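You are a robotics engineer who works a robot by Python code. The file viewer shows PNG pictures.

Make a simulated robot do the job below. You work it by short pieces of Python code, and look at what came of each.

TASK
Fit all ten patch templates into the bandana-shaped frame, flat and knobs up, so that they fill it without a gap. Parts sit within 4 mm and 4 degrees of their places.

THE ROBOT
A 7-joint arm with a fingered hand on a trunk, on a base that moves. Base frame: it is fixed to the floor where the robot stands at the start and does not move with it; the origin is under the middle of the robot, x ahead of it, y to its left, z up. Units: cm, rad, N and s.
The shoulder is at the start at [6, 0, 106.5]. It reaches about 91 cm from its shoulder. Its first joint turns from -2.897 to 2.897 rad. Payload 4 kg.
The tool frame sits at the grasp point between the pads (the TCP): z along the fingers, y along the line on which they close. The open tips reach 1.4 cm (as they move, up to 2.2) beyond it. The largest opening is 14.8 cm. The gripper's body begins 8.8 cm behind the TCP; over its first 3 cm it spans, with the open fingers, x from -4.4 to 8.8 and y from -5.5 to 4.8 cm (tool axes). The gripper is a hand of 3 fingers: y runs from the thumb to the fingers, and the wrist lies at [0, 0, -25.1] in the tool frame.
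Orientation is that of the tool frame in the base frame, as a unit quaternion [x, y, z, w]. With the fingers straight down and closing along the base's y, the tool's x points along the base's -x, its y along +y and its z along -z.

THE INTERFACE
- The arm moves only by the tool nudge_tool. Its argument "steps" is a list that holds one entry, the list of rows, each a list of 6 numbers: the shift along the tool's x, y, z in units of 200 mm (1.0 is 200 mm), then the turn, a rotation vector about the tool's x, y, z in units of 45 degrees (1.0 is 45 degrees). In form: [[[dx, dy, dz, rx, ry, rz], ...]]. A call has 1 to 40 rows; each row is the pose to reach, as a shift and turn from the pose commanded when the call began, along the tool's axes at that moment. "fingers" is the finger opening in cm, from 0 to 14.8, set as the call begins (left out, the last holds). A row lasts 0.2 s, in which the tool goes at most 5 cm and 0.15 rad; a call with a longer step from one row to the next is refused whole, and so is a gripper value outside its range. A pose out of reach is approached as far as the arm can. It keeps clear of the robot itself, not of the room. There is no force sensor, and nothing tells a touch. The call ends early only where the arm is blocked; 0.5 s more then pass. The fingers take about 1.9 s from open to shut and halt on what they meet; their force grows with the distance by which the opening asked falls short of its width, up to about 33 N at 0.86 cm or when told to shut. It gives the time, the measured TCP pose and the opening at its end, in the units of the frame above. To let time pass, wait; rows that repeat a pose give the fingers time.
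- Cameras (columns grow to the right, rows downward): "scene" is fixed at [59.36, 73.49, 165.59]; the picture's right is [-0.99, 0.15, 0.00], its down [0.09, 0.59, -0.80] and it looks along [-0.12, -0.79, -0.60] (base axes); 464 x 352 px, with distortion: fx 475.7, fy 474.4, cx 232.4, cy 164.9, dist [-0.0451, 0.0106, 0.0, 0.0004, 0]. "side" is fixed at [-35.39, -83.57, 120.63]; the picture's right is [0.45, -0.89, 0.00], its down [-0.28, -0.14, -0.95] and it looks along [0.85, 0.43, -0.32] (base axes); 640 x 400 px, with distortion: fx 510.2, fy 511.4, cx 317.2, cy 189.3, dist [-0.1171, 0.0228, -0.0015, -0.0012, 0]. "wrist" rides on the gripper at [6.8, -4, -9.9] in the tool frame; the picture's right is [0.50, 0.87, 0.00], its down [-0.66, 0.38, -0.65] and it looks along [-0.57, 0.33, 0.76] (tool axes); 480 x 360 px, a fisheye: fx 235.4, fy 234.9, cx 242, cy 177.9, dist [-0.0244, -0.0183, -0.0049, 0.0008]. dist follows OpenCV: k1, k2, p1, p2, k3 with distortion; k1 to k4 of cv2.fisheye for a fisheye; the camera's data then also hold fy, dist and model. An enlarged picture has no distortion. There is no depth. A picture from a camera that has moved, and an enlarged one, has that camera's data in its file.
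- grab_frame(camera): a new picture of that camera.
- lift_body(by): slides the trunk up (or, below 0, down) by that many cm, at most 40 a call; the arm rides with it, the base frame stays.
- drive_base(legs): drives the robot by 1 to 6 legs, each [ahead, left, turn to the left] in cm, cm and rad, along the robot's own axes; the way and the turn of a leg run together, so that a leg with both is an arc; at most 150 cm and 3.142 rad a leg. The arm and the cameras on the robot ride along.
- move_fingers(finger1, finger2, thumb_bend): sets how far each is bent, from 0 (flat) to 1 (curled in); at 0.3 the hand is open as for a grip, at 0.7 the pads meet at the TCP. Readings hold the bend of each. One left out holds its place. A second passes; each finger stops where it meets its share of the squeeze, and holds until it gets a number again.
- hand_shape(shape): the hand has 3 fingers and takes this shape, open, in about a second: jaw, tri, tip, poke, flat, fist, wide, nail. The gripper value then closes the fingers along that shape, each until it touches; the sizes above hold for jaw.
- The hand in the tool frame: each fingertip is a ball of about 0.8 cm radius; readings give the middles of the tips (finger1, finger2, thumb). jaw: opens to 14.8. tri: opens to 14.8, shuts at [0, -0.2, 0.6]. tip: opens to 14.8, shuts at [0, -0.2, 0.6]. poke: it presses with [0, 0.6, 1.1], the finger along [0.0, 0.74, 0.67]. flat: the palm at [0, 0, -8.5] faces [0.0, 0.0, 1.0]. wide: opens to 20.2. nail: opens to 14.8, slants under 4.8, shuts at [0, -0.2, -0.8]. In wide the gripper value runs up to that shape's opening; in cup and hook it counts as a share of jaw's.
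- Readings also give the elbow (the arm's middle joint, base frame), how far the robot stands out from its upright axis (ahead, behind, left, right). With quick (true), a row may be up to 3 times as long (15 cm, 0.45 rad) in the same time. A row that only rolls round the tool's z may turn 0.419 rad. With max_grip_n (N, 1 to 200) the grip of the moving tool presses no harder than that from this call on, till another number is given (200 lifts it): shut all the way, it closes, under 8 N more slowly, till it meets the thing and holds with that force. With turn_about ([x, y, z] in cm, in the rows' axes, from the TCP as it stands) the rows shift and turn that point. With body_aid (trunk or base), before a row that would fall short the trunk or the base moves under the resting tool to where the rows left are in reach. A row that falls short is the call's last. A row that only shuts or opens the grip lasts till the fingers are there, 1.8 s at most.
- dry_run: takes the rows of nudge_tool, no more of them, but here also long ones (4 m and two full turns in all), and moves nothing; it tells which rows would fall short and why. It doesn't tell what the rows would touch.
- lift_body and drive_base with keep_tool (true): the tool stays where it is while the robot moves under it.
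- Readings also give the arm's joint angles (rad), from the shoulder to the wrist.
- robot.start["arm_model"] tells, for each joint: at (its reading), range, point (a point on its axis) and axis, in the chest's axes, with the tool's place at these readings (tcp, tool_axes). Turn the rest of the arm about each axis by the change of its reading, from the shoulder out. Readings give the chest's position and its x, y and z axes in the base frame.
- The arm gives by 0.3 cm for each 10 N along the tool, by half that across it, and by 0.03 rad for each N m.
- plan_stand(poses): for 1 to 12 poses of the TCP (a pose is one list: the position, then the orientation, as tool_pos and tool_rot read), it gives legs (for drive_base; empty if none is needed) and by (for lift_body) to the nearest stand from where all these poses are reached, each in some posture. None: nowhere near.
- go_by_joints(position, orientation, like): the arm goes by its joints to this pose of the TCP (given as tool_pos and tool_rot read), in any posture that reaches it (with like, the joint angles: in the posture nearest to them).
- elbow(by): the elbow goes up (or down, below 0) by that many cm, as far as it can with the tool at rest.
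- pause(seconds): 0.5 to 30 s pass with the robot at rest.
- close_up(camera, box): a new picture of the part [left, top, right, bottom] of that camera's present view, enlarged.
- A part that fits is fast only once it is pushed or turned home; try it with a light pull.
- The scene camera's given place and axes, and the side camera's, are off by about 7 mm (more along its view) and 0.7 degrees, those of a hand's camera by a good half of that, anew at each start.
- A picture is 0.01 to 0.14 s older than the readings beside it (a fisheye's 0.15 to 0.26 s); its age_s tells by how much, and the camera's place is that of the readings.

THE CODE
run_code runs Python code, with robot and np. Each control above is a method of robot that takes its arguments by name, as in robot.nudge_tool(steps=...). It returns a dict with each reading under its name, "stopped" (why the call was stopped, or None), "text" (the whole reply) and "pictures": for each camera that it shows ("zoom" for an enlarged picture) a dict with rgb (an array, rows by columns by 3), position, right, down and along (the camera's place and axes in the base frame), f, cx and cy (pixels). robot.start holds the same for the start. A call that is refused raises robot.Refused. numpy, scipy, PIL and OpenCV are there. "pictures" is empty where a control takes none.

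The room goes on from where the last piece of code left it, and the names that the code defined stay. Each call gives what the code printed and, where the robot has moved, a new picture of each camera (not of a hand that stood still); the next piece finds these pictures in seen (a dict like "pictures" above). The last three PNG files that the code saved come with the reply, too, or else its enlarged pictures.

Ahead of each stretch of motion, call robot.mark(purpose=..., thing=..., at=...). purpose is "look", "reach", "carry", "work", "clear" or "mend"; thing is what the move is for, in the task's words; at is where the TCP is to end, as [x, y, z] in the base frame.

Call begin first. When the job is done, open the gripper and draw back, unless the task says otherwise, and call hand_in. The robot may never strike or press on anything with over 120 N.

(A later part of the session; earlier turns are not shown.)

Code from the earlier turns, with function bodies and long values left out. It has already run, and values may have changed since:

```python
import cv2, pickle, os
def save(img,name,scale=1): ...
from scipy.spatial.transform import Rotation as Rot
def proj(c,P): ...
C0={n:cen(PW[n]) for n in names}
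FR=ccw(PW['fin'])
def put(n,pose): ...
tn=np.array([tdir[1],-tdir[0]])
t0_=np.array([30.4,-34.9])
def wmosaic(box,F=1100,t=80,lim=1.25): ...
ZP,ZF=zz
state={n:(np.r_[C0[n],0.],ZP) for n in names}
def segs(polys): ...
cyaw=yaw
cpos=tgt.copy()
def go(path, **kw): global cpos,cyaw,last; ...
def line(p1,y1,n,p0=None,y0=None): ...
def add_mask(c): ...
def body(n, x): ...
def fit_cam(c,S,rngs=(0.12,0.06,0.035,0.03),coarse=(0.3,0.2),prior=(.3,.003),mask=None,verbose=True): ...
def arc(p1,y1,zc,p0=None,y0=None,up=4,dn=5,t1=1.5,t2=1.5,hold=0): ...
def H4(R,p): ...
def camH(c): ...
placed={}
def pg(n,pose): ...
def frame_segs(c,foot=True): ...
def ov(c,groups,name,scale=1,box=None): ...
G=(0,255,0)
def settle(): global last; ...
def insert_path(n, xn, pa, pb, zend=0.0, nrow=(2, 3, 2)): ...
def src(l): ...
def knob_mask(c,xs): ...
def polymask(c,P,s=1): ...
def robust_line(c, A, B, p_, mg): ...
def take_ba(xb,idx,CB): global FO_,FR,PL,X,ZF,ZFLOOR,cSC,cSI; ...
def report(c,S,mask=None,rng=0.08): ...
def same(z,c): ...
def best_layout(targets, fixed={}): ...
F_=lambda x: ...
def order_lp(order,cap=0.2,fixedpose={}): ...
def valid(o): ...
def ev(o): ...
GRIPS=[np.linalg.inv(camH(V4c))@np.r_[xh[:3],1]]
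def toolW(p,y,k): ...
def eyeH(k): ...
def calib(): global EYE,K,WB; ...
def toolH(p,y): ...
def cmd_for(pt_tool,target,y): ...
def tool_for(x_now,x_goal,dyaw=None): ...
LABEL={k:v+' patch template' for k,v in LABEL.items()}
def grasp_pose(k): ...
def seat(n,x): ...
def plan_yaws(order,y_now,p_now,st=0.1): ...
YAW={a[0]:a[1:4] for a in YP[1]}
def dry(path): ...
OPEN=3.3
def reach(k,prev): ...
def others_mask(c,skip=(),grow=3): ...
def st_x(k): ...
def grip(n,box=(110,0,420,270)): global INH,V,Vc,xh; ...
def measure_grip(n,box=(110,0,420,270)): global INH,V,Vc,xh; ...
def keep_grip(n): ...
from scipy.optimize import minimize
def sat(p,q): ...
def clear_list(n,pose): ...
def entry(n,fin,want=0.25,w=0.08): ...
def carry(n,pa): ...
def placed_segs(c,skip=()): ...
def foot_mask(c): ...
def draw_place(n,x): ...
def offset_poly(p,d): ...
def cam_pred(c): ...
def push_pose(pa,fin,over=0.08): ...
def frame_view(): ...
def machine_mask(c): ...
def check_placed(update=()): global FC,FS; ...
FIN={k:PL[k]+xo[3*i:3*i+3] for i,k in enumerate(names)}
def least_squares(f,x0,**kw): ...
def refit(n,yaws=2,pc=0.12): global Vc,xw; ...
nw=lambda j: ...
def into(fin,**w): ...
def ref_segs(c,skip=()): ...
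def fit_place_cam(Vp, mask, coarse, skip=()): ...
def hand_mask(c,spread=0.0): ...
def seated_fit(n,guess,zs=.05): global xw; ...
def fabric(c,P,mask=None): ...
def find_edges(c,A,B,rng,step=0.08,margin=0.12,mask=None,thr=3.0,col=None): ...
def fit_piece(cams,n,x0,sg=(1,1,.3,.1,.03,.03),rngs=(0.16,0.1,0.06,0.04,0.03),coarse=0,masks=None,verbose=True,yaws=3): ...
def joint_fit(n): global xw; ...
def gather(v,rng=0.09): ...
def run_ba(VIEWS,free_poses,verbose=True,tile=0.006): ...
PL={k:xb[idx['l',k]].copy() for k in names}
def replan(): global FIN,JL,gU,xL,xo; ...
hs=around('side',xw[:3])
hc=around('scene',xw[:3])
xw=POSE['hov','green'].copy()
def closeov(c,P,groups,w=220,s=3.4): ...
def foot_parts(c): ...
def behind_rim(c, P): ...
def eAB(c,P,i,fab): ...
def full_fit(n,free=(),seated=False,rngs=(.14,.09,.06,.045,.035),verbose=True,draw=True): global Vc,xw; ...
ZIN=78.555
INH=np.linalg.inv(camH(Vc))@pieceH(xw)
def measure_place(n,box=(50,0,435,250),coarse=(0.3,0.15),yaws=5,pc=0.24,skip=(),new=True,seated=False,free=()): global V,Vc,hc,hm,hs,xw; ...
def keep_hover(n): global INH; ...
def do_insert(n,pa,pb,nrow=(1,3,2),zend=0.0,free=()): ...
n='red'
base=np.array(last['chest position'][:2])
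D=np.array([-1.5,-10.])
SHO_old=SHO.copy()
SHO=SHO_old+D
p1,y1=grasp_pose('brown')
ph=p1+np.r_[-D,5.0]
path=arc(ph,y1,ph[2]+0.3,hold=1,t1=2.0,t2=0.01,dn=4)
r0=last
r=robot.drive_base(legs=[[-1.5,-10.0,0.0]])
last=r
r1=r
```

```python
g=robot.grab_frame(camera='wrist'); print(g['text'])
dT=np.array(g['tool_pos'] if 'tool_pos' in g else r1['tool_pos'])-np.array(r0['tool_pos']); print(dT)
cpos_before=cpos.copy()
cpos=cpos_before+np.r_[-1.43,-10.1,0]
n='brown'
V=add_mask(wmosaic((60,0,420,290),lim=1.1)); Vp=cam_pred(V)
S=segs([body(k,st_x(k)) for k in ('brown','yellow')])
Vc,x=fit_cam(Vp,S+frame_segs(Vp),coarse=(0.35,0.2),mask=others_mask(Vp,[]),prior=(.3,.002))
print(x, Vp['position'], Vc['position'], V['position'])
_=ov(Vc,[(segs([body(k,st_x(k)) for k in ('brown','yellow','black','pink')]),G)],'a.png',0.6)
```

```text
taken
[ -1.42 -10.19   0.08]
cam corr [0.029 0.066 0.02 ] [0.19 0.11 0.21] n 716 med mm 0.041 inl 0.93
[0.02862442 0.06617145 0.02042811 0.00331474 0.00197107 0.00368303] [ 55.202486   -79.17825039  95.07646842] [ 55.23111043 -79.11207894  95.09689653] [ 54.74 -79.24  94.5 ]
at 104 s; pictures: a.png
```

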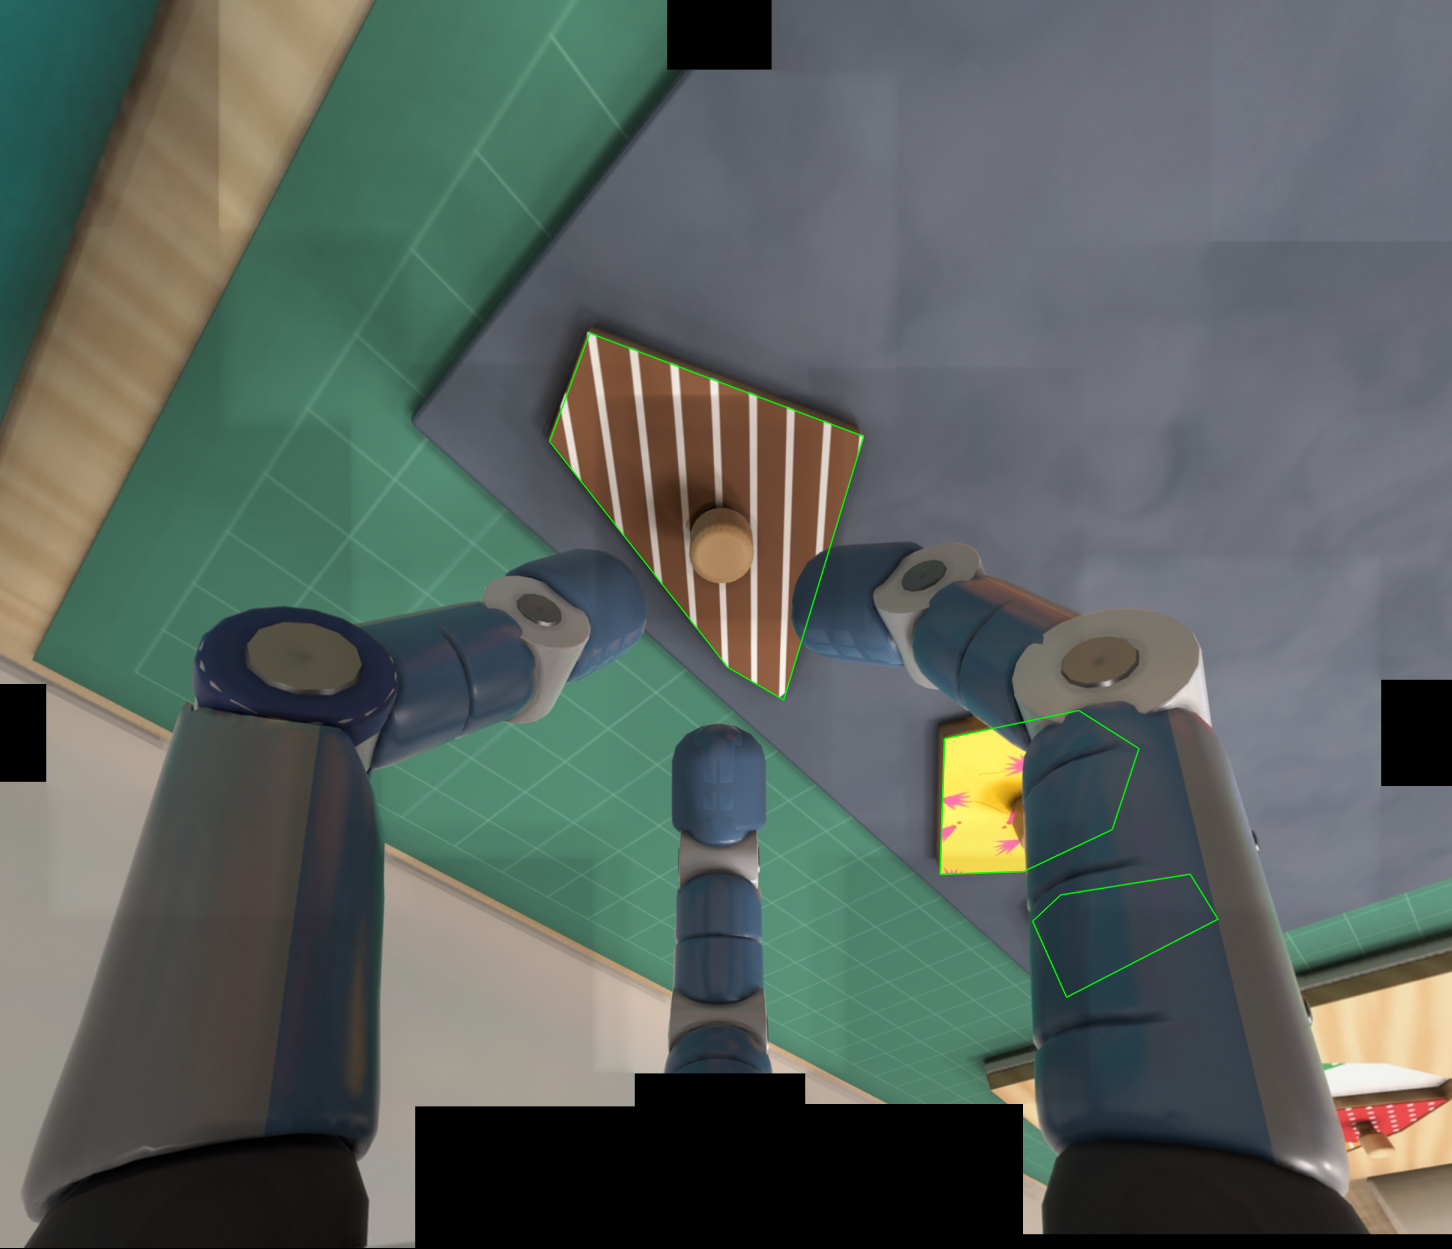

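```python
p1,y1=grasp_pose(n)
pm=cpos+np.r_[state[n][0][:2],ZP]-(camH(Vc)@np.mean(GRIPS,0))[:3]
print(p1,pm,cpos,y1,cyaw)
pg_=0.5*(p1+pm); 
path=line(pg_,y1,5); assert dry(path)
robot.mark(purpose='reach',thing=LABEL[n],at=pg_.round(1).tolist())
go(path)
```

```text
[ 60.90681337 -74.18391225  79.70948761] [ 60.91861156 -74.31137406  79.68567809] [ 60.97681337 -74.28391225  84.70948761] 0.15 0.15000000000000002
dry: every row is in reach
t 105.5 rows 5 pos [60.77, -74.11, 79.52] err [-0.14  0.14 -0.18] rot err deg [0.34 0.03 0.12] w 3.27 q [0.88, 1.255, 0.19, 0.918, -0.213, 0.99, -2.424] trunk [-56.0, 3.0]
at 106 s; pictures: scene, wrist, side
```

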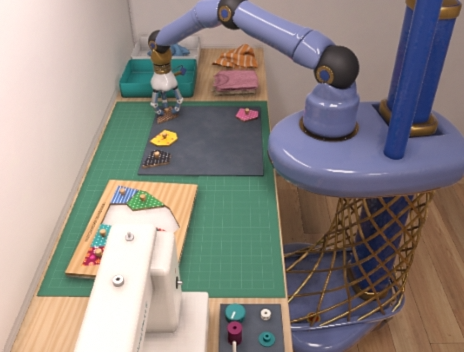

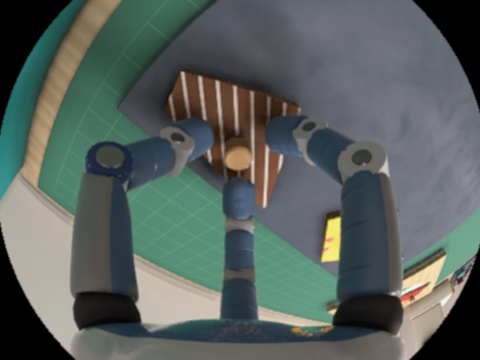

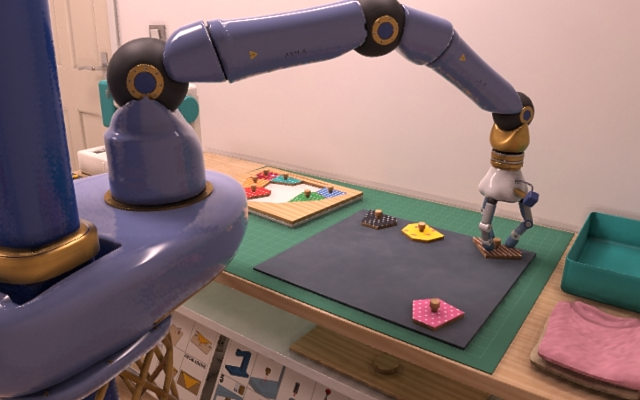

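```python
grip(n,box=(60,0,420,290))
```

```text
t 106.8 rows 1 pos [60.79, -74.11, 79.51] err [-0.12  0.14 -0.19] rot err deg [0.34 0.03 0.12] w 1.24 q [0.88, 1.255, 0.19, 0.918, -0.213, 0.99, -2.424] trunk [-56.0, 3.0] 
[[1.12, 0.63, 0.62], [-1.16, 0.76, 0.61], [0.02, -1.42, 0.47]]
cam corr [-0.105  0.039  0.044] [0.11 0.08 0.08] n 241 med mm 0.038 inl 0.85
brown xyz [ 60.931 -74.605  78.199] yaw 0.11 tilt [ 0.22 -0.07] e0:65:-0.00 e1:25:0.09 e2:14:0.05 e3:6:0.22 e4:44:0.05
moved by [-0.09 -0.05] grip in tool [ 0.01 -0.02  1.86  1.  ]
at 107 s; pictures: scene, wrist, side, a.png
```

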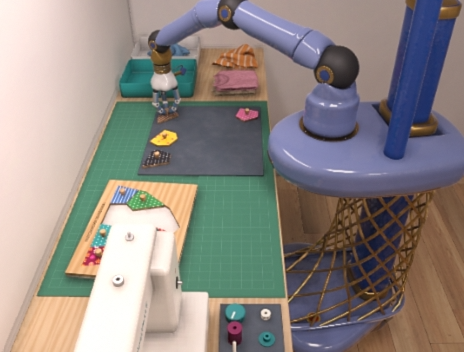

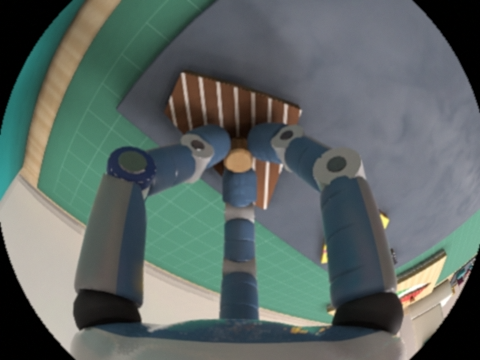

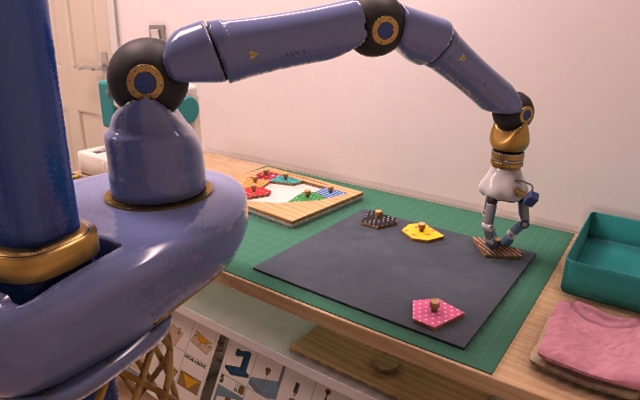

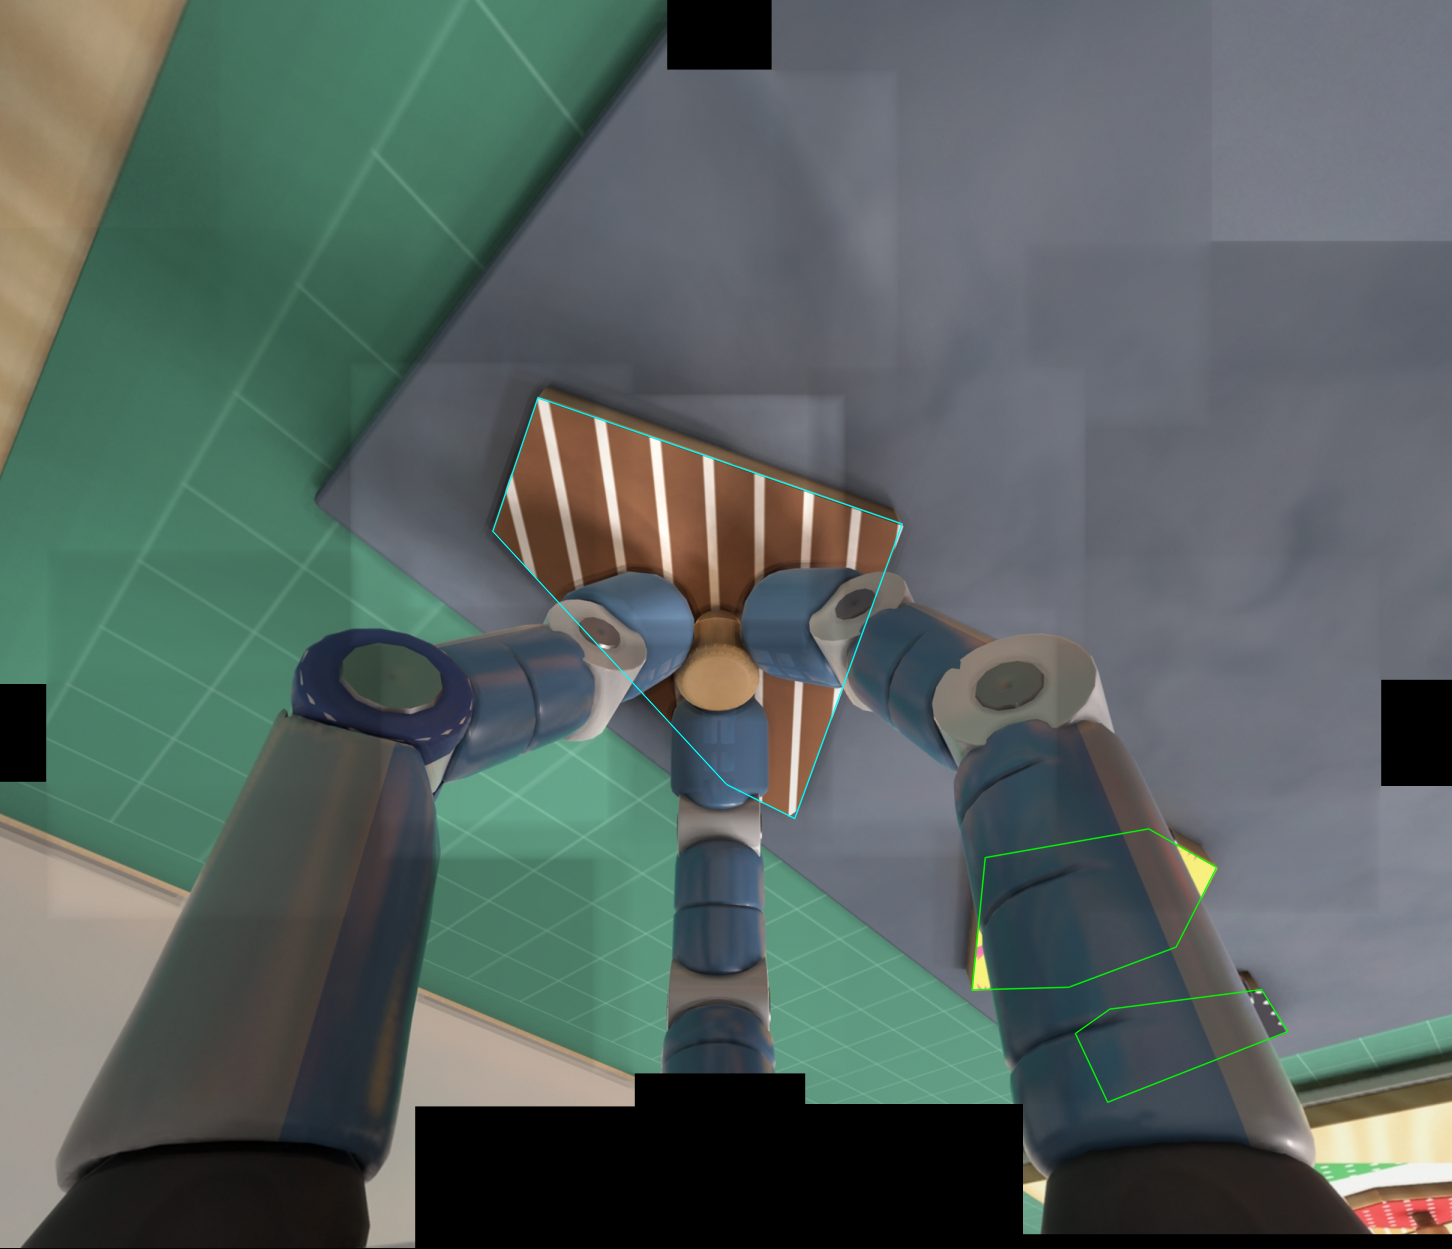

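```python
GRIPS.append(INH[:,3].copy())
pg(n,FIN[n]); pa=entry(n,FIN[n]); carry(n,pa)
measure_place(n)
```

```text
gaps mm brown {'red': [0.26, -0.58], 'w2': [-0.02, -0.03], 'w3': [0.04, 0.0], 'w4': [0.28, 0.28]}
entry offset mm [-0.3 -0.1] turn 0.03 clearance mm -0.3
clearance (np.float64(2.28), 'red')
dry: every row is in reach
t 113.0 rows 29 pos [63.18, -18.49, 81.77] err [-0.17  0.14  0.39] rot err deg [0.47 0.06 0.32] w 1.2 q [-0.529, 0.869, -0.382, 1.775, 0.541, 0.604, 0.621] trunk [-56.0, 3.0] 
t 113.5 pos [63.16, -18.49, 81.75] err [-0.19  0.14  0.37] w 1.2 [[1.07, 0.62, 0.45], [-1.18, 0.54, 0.63], [-0.03, -1.28, 0.47]]
cam corr [-0.208  0.01   0.347] [0.44 0.05 0.35] n 1300 med mm 0.037 inl 0.83
cam [-0.046 -0.038 -0.011] [ 0.09 -0.13  0.07] | brown [ 63.318 -18.996  80.313] yaw -145.68 tilt [ 1.   -1.07]
   w F:52:0.19 bro0:53:-0.06 bro1:20:0.06 bro2:19:0.01 bro3:5:0.09 bro4:36:0.17 blu1:33:0.18 gre1:22:0.21
   s bro0:4:0.11 bro2:44:-0.04 bro3:15:0.17 bro4:29:0.05 mar3:7:0.17 ora1:8:-0.22 tea3:28:0.20 tea4:24:-0.39 gre0:9:-0.15 gre1:60:-0.21
   c bro0:47:0.11 bro1:16:0.04 bro2:17:-0.12 bro4:10:0.08 blu3:17:0.57 gre1:21:0.27 gre4:6:-0.30
  gaps mm brown {'red': [2.16, 0.7], 'w2': [-2.72, -3.02], 'w3': [-2.78, -3.72], 'w4': [-2.48, -2.74]}
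  slip in grip [-0.01  0.    0.18] -0.94
at 114 s; pictures: scene, wrist, side, a.png, b.png
```

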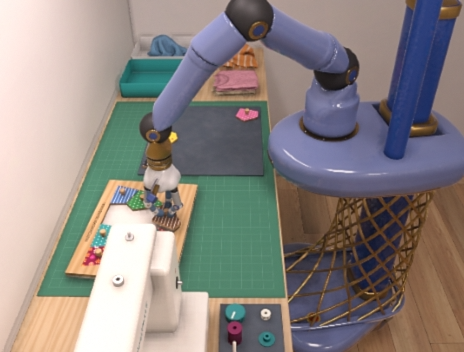

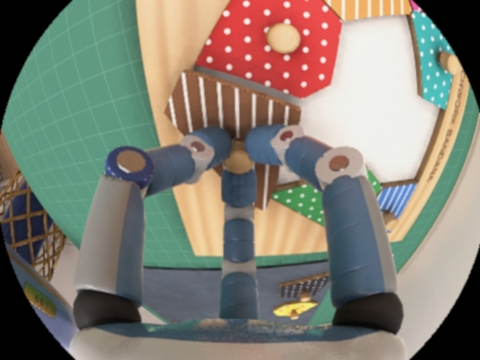

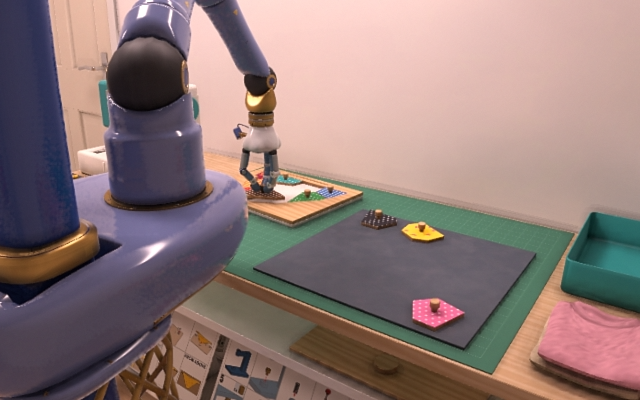

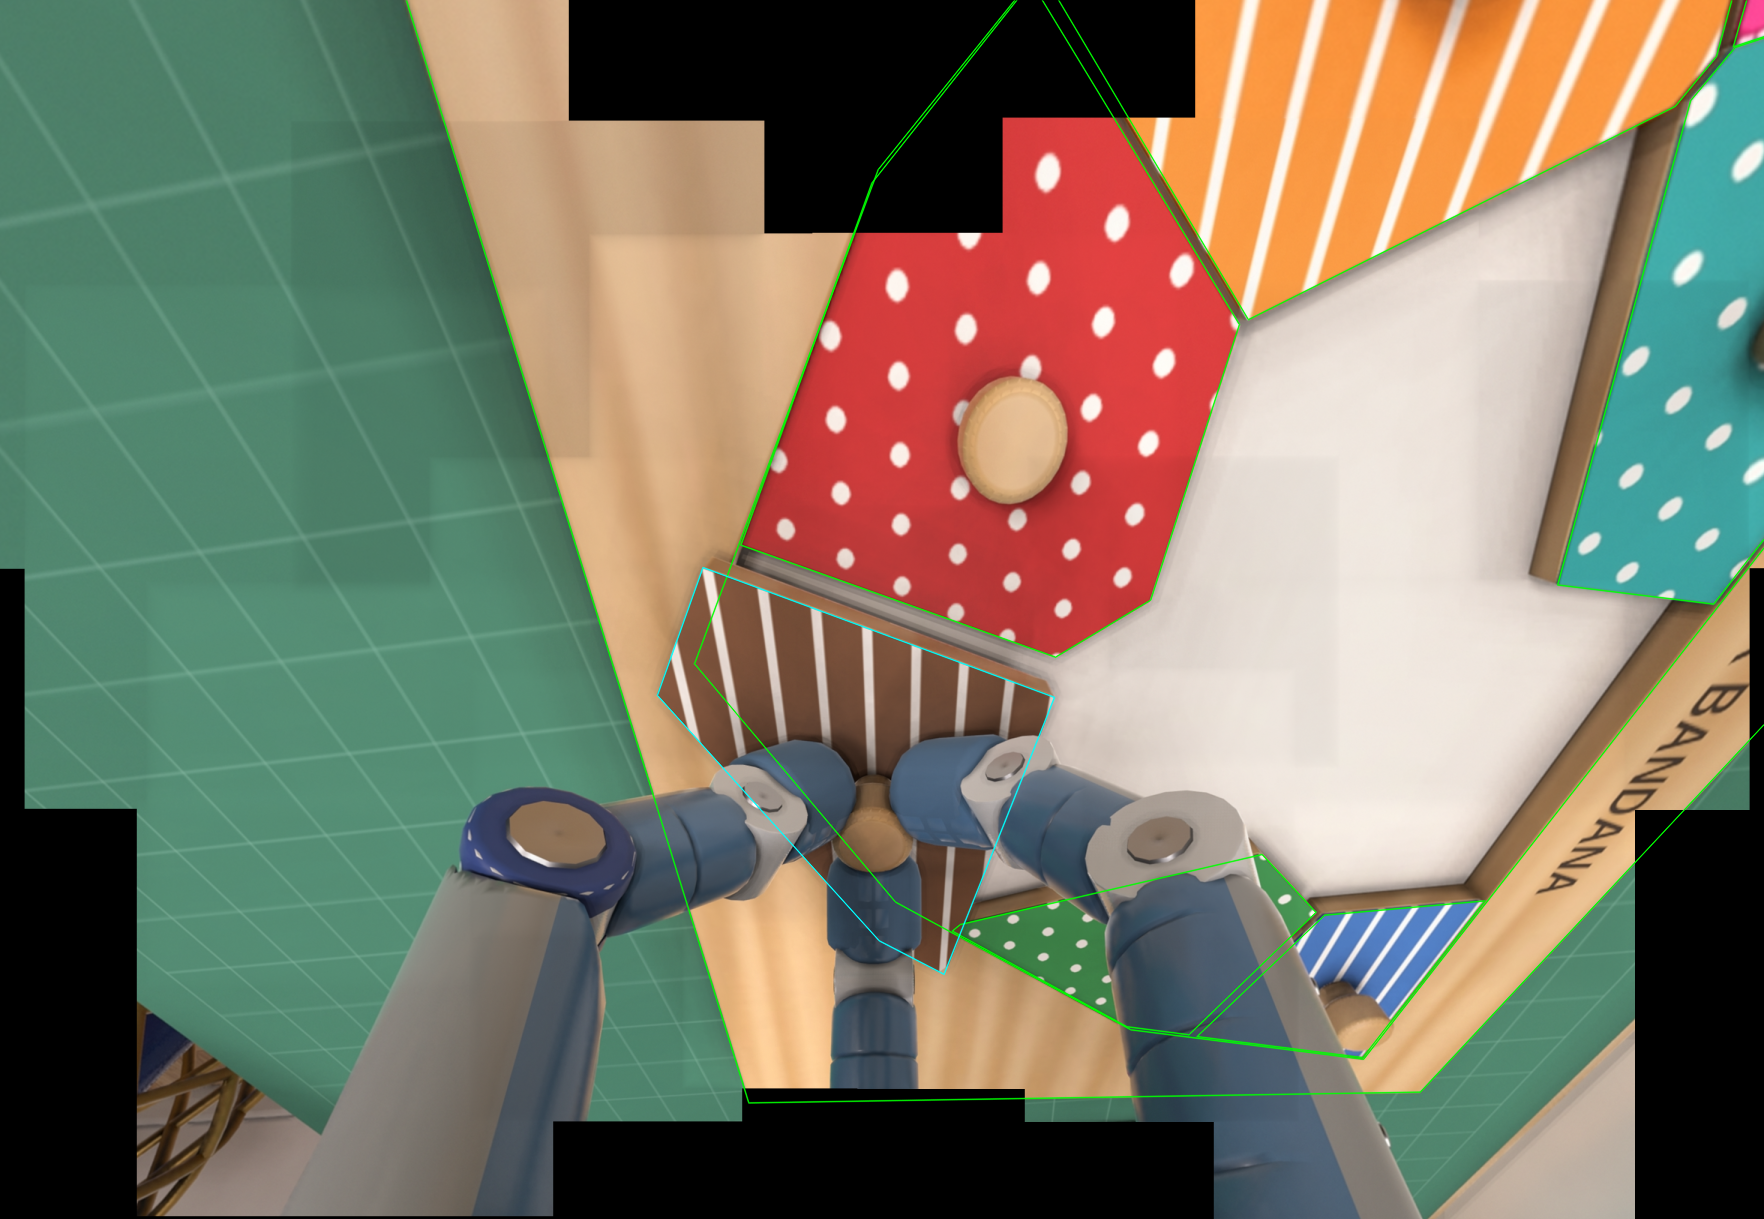

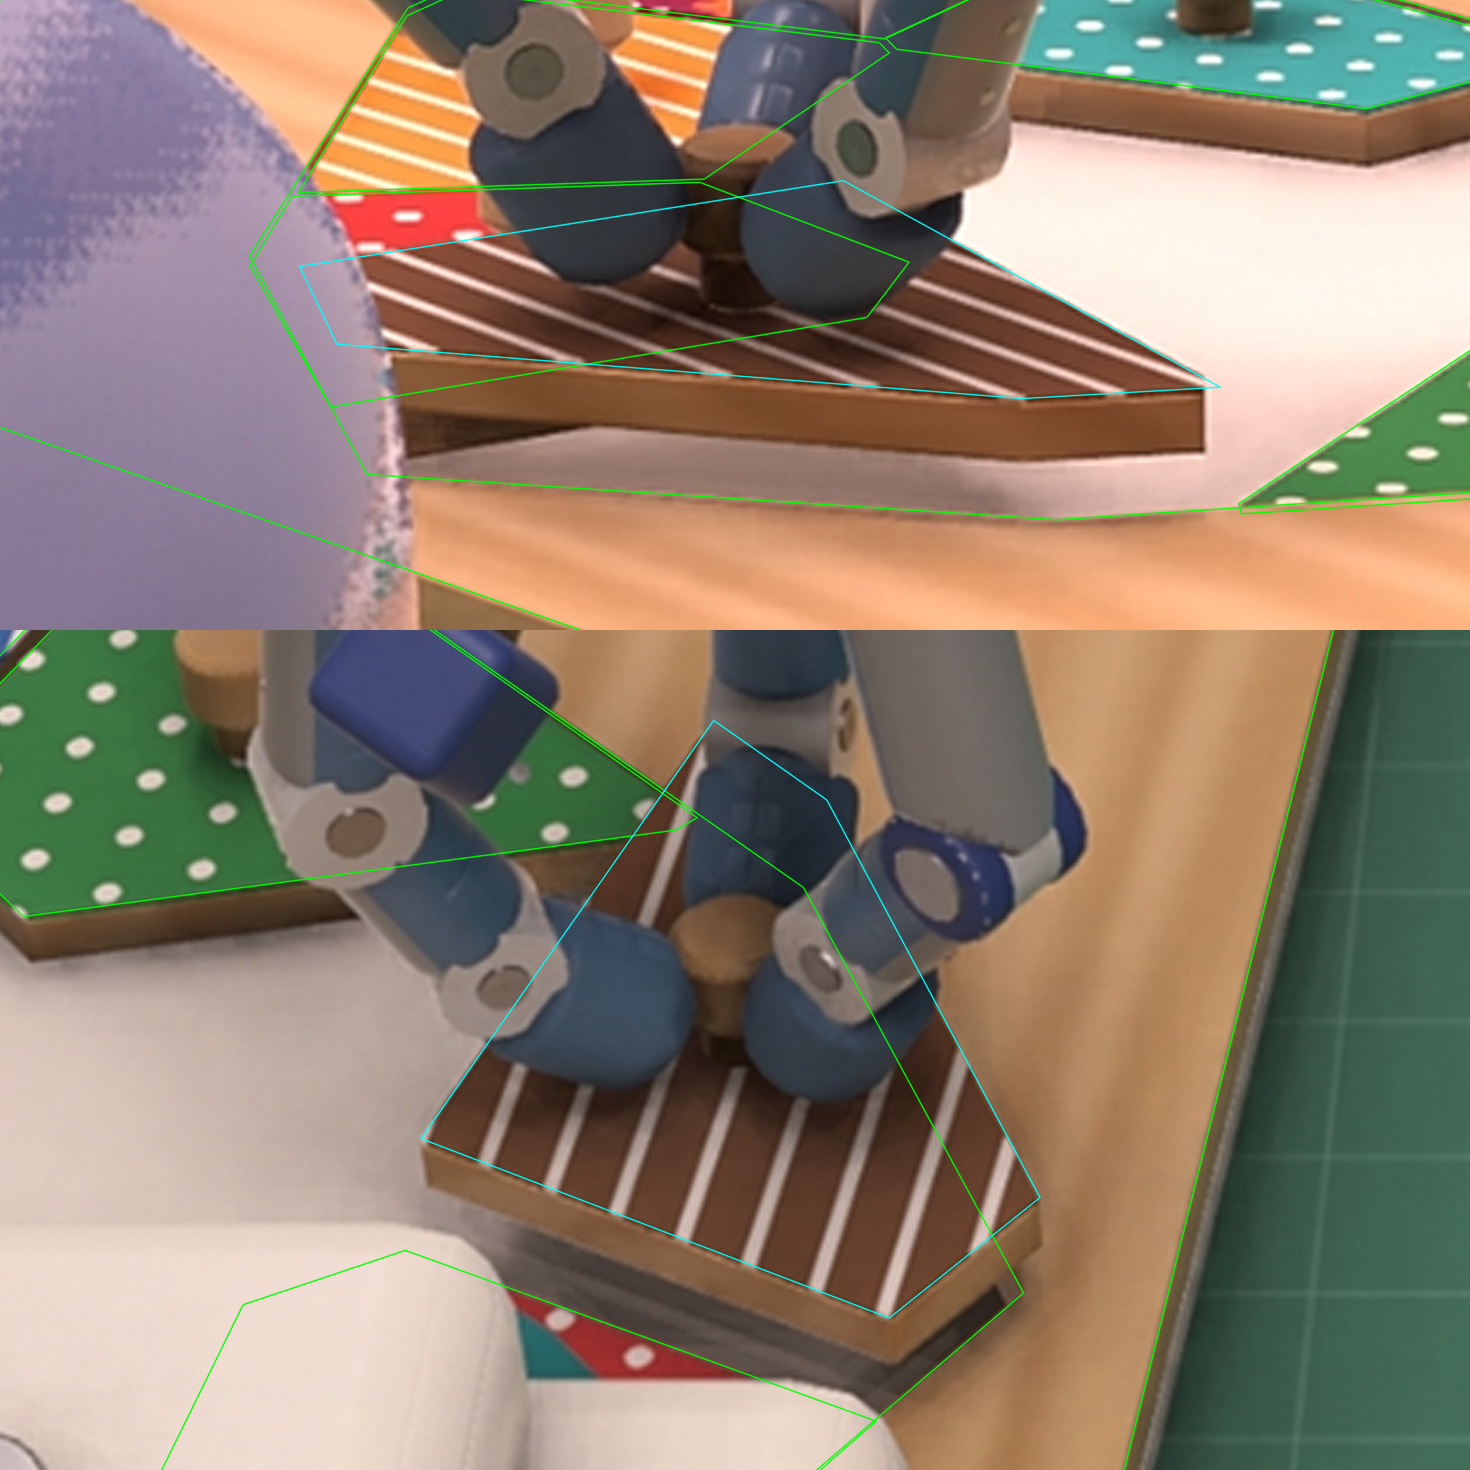

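```python
full_fit(n,free=('red',),draw=False)
pg('red',placed['red'])
def entry(n,fin,want=0.25,w=0.08,tries=40):
    P=lambda x:fin+np.r_[x[:2],x[2]/4]; best=None; rng=np.random.default_rng(0)
    for t in range(tries):
        x0=np.r_[rng.uniform(-1,1,2)*(0.9 if t else 0),0,-0.2]
        s_=minimize(lambda x:-x[3]+w*(x[0]**2+x[1]**2)+0.5*x[2]**2,x0,method='SLSQP',bounds=[(-1.5,1.5),(-1.5,1.5),(-.1,.1),(-1,want)],constraints={'type':'ineq','fun':lambda x:clear_list(n,P(x))-x[3]})
        if (clear_list(n,P(s_.x))-s_.x[3]).min()>-1e-3 and (best is None or s_.fun<best.fun): best=s_
    s_=best
    print('entry offset mm',(10*s_.x[:2]).round(1),'turn',np.degrees(s_.x[2]/4).round(2),'clearance mm',(10*s_.x[3]).round(2)); return P(s_.x)
for w in (0.08,0.03): pa=entry(n,FIN[n],w=w); print((10*clear_list(n,pa)).round(1),list(placed))
def topview(poses,fn='d.png',sc=55,org=(58.5,-2)):
    from PIL import Image,ImageDraw
    im=Image.new('RGB',(int(36*sc),int(27*sc)),'white'); d=ImageDraw.Draw(im)
    f=lambda P:[(float((org[1]-p[1])*sc),float((org[0]+27-p[0])*sc)) for p in P]
    d.polygon(f(FR),outline='black')
    for k,p in placed.items(): d.polygon(f(put(k,p)),outline='green'); d.text(f([p])[0],k,fill='black')
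    for k,p,c in poses: d.polygon(f(put(k,p)),outline=c); d.text(f([p])[0],k,fill=c)
    im.save(fn)
topview([(n,FIN[n],'blue'),(n,pa,'red'),(n,xw[[0,1,3]],'cyan')]+[(k,FIN[k],'gray') for k in ('black','yellow','pink')])
```

```text
cam [ 0.    -0.004  0.003] [ 0.02 -0.01 -0.  ] | brown [ 63.319 -18.996  80.312] yaw -145.67 tilt [ 1.01 -1.07]
   w F:52:0.16 F:142:-0.16 bro0:53:-0.05 bro1:20:0.06 bro2:19:-0.00 bro3:5:0.08 bro4:36:0.16
   s bro0:4:0.11 bro2:45:-0.04 bro3:15:0.16 bro4:28:0.04 mar3:7:0.16 ora1:8:-0.19 tea3:28:0.20 tea4:24:-0.38 gre1:59:-0.28
   c bro0:47:0.10 bro1:16:0.04 bro2:17:-0.11 bro4:10:0.07 blu3:17:0.62 gre0:15:-0.15 gre1:21:0.21 gre4:6:-0.28
  gaps mm brown {'red': [2.11, 0.86], 'w2': [-2.71, -3.01], 'w3': [-2.77, -3.69], 'w4': [-2.46, -2.71]}
  gaps mm red {'orange': [1.26, 1.19], 'w1': [0.18, 0.36], 'w2': [-0.13, 0.26]}
entry offset mm [-0.2  0.1] turn -0.17 clearance mm -0.31
[ 82.1  19.7  -0.3  -0.3   0.   33.5 133.7 102.   58.7  97.3 101.1  -0.3
  -0.3] ['maroon', 'orange', 'teal', 'blue', 'green', 'red']
entry offset mm [-0.2  0.1] turn -0.17 clearance mm -0.31
[ 82.1  19.7  -0.3  -0.3   0.   33.5 133.7 102.   58.7  97.3 101.1  -0.3
  -0.3] ['maroon', 'orange', 'teal', 'blue', 'green', 'red']
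at 114 s; pictures: d.png
```

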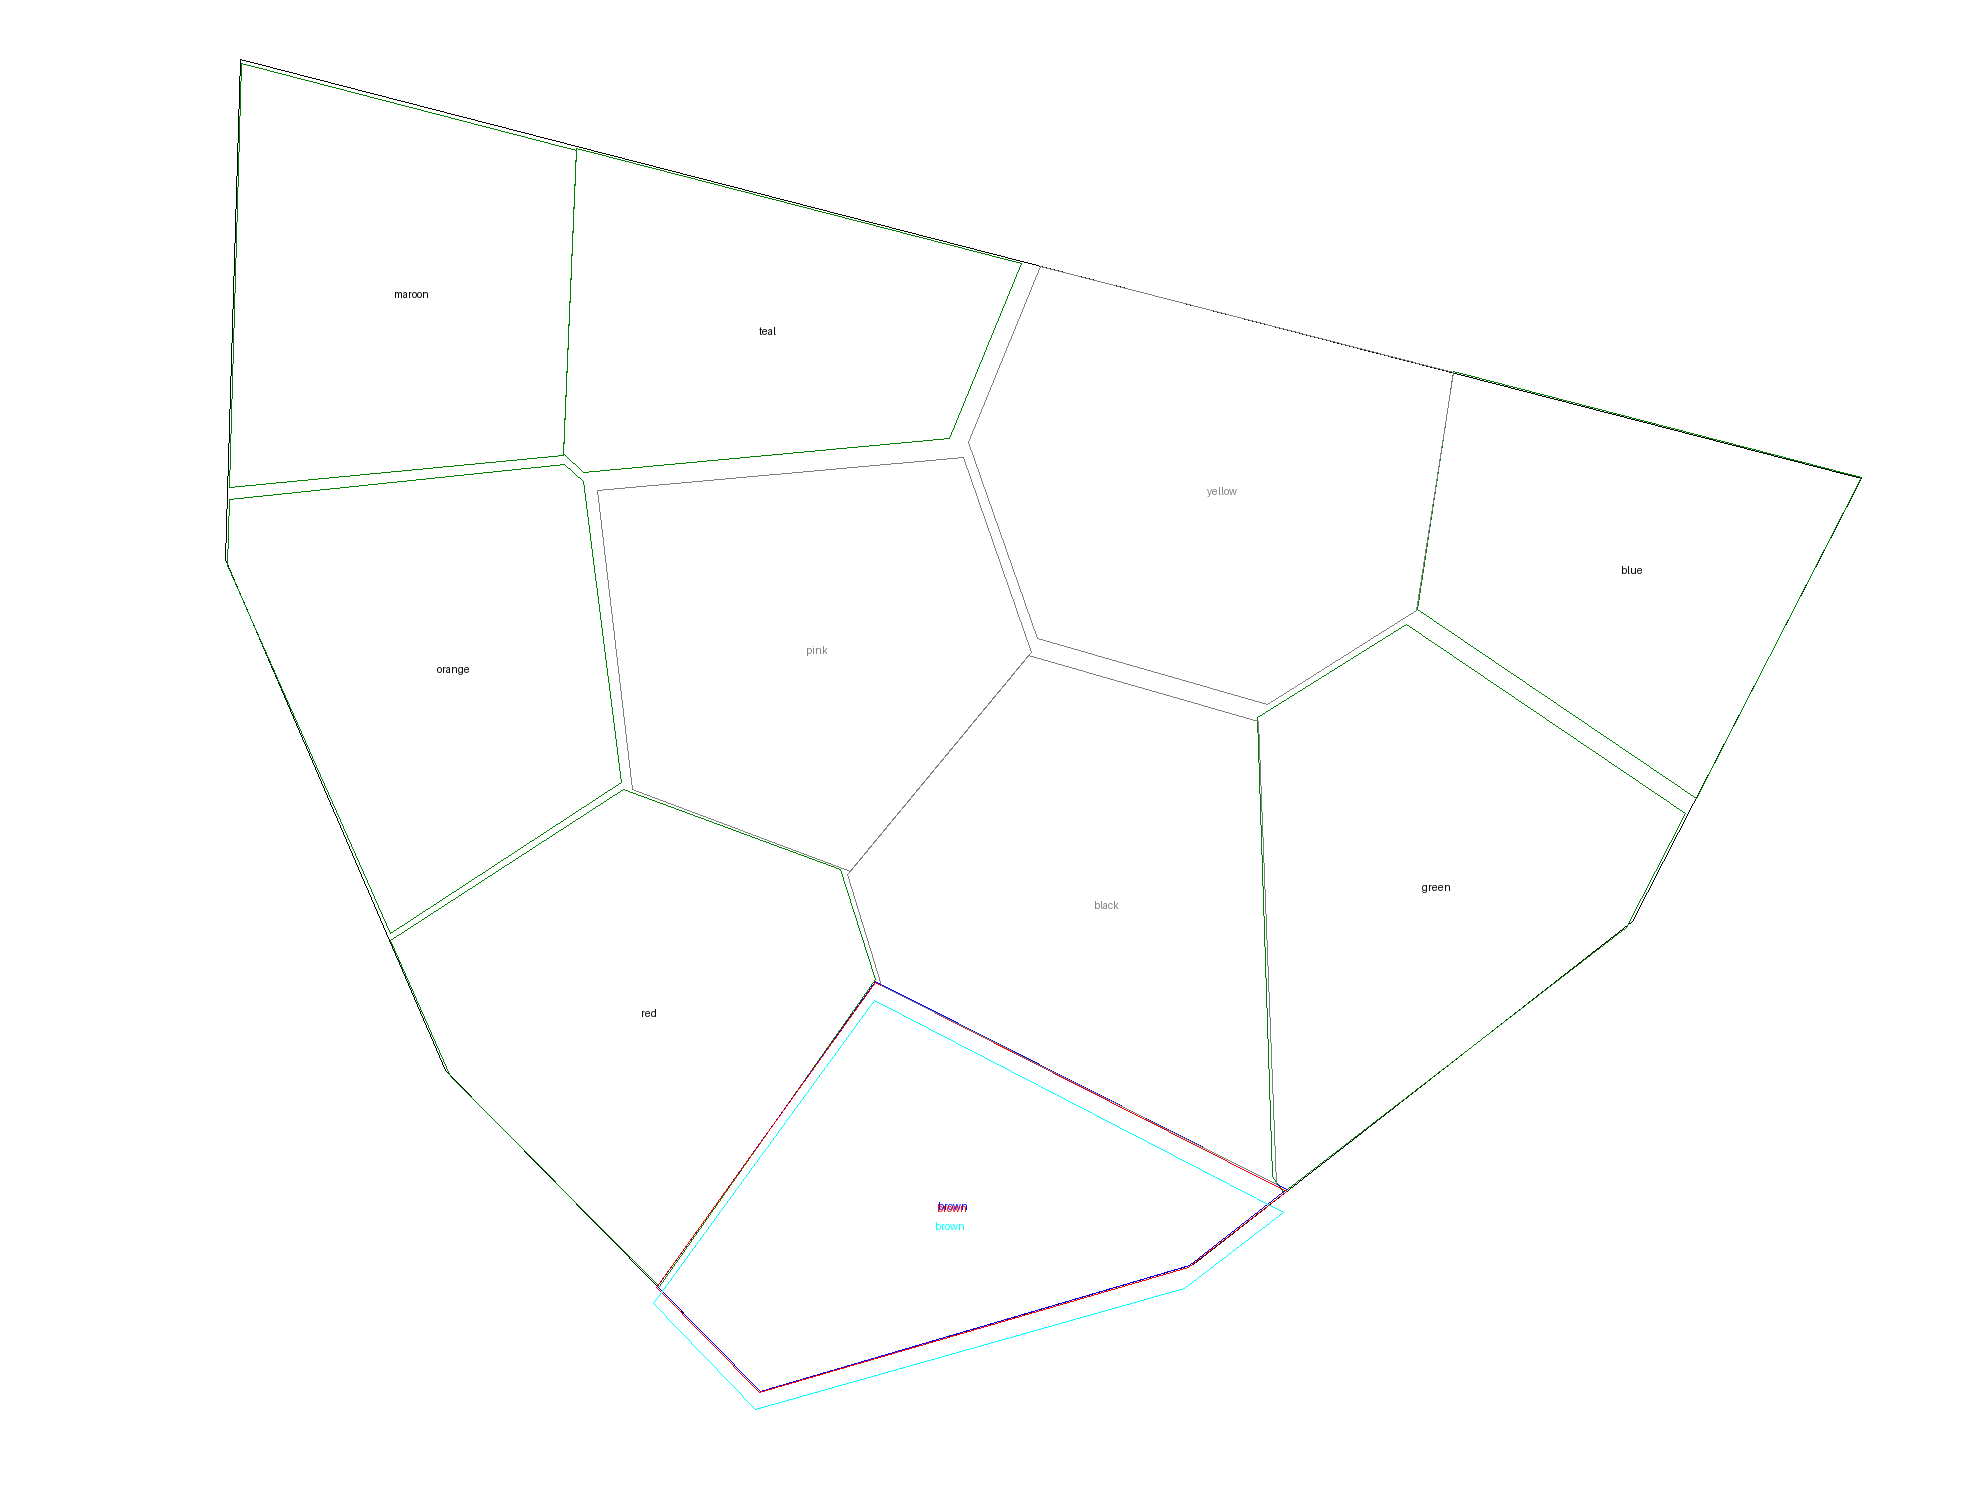

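```python
print(put('brown',PL['brown']).round(2),put('green',PL['green']).round(2),put('black',PL['black']).round(2),FR.round(2))
```

```text
[[ 67.75 -17.94]
 [ 62.21 -13.99]
 [ 60.3  -15.86]
 [ 62.59 -23.65]
 [ 63.98 -25.42]] [[ 74.3  -27.59]
 [ 72.59 -24.88]
 [ 64.24 -25.2 ]
 [ 63.95 -25.39]
 [ 68.8  -31.61]
 [ 70.87 -32.68]] [[ 72.6  -24.83]
 [ 73.79 -20.65]
 [ 69.8  -17.35]
 [ 67.8  -17.97]
 [ 64.18 -25.15]] [[ 84.41  -6.37]
 [ 75.32  -6.1 ]
 [ 66.04 -10.1 ]
 [ 60.19 -15.84]
 [ 62.51 -23.69]
 [ 68.75 -31.69]
 [ 76.8  -35.84]]
at 114 s; pictures: none, as the robot has not moved
```

```python
def rect(c,H,ctr,half=1.2,ppc=200,polys=()):
    # view of the plane H (4x4, z=0) around the local point ctr; picture up = local +x, left = local +y
    N=int(2*half*ppc); a=(np.arange(N)-N/2+.5)/ppc; U,W_=np.meshgrid(a,a)
    P=np.c_[ctr[0]-W_.ravel(),ctr[1]-U.ravel(),np.zeros(N*N),np.ones(N*N)]@H.T
    q=proj(c,P[:,:3]).astype(np.float32); im=cv2.remap(c['rgb'],q[:,0].reshape(N,N),q[:,1].reshape(N,N),cv2.INTER_CUBIC)
    for Q,col in polys:
        pts=np.c_[(ctr[1]-Q[:,1])*ppc+N/2-.5,(ctr[0]-Q[:,0])*ppc+N/2-.5]
        cv2.polylines(im,[(pts*16).astype(np.int32)],True,col,1,cv2.LINE_AA,4)
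    return im
def Hplane(x):  # plane of a patch's top, world-aligned axes, origin shifted so that xy are world xy
    R=Rot.from_rotvec([x[4],x[5],0]).as_matrix(); return H4(R,x[:3]-R@np.r_[x[:2],0])
qb=put(n,xw[[0,1,3]]); qg=put('green',placed['green']); Hg=H4(np.eye(3),[0,0,ZIN])
row1=[rect(c,Hplane(xw),qb[4]+[0.3,0.3],polys=[(qb,(0,255,255))]) for c in (Vc,hs,hc)]
row2=[rect(c,Hg,qg[2]+[0.2,0],polys=[(qg,(0,255,255)),(FR,(255,0,0))]) for c in (Vc,hs,hc)]
save(np.vstack([np.hstack(row1),np.hstack(row2)]),'d.png')
```

```text
at 114 s; pictures: d.png
```

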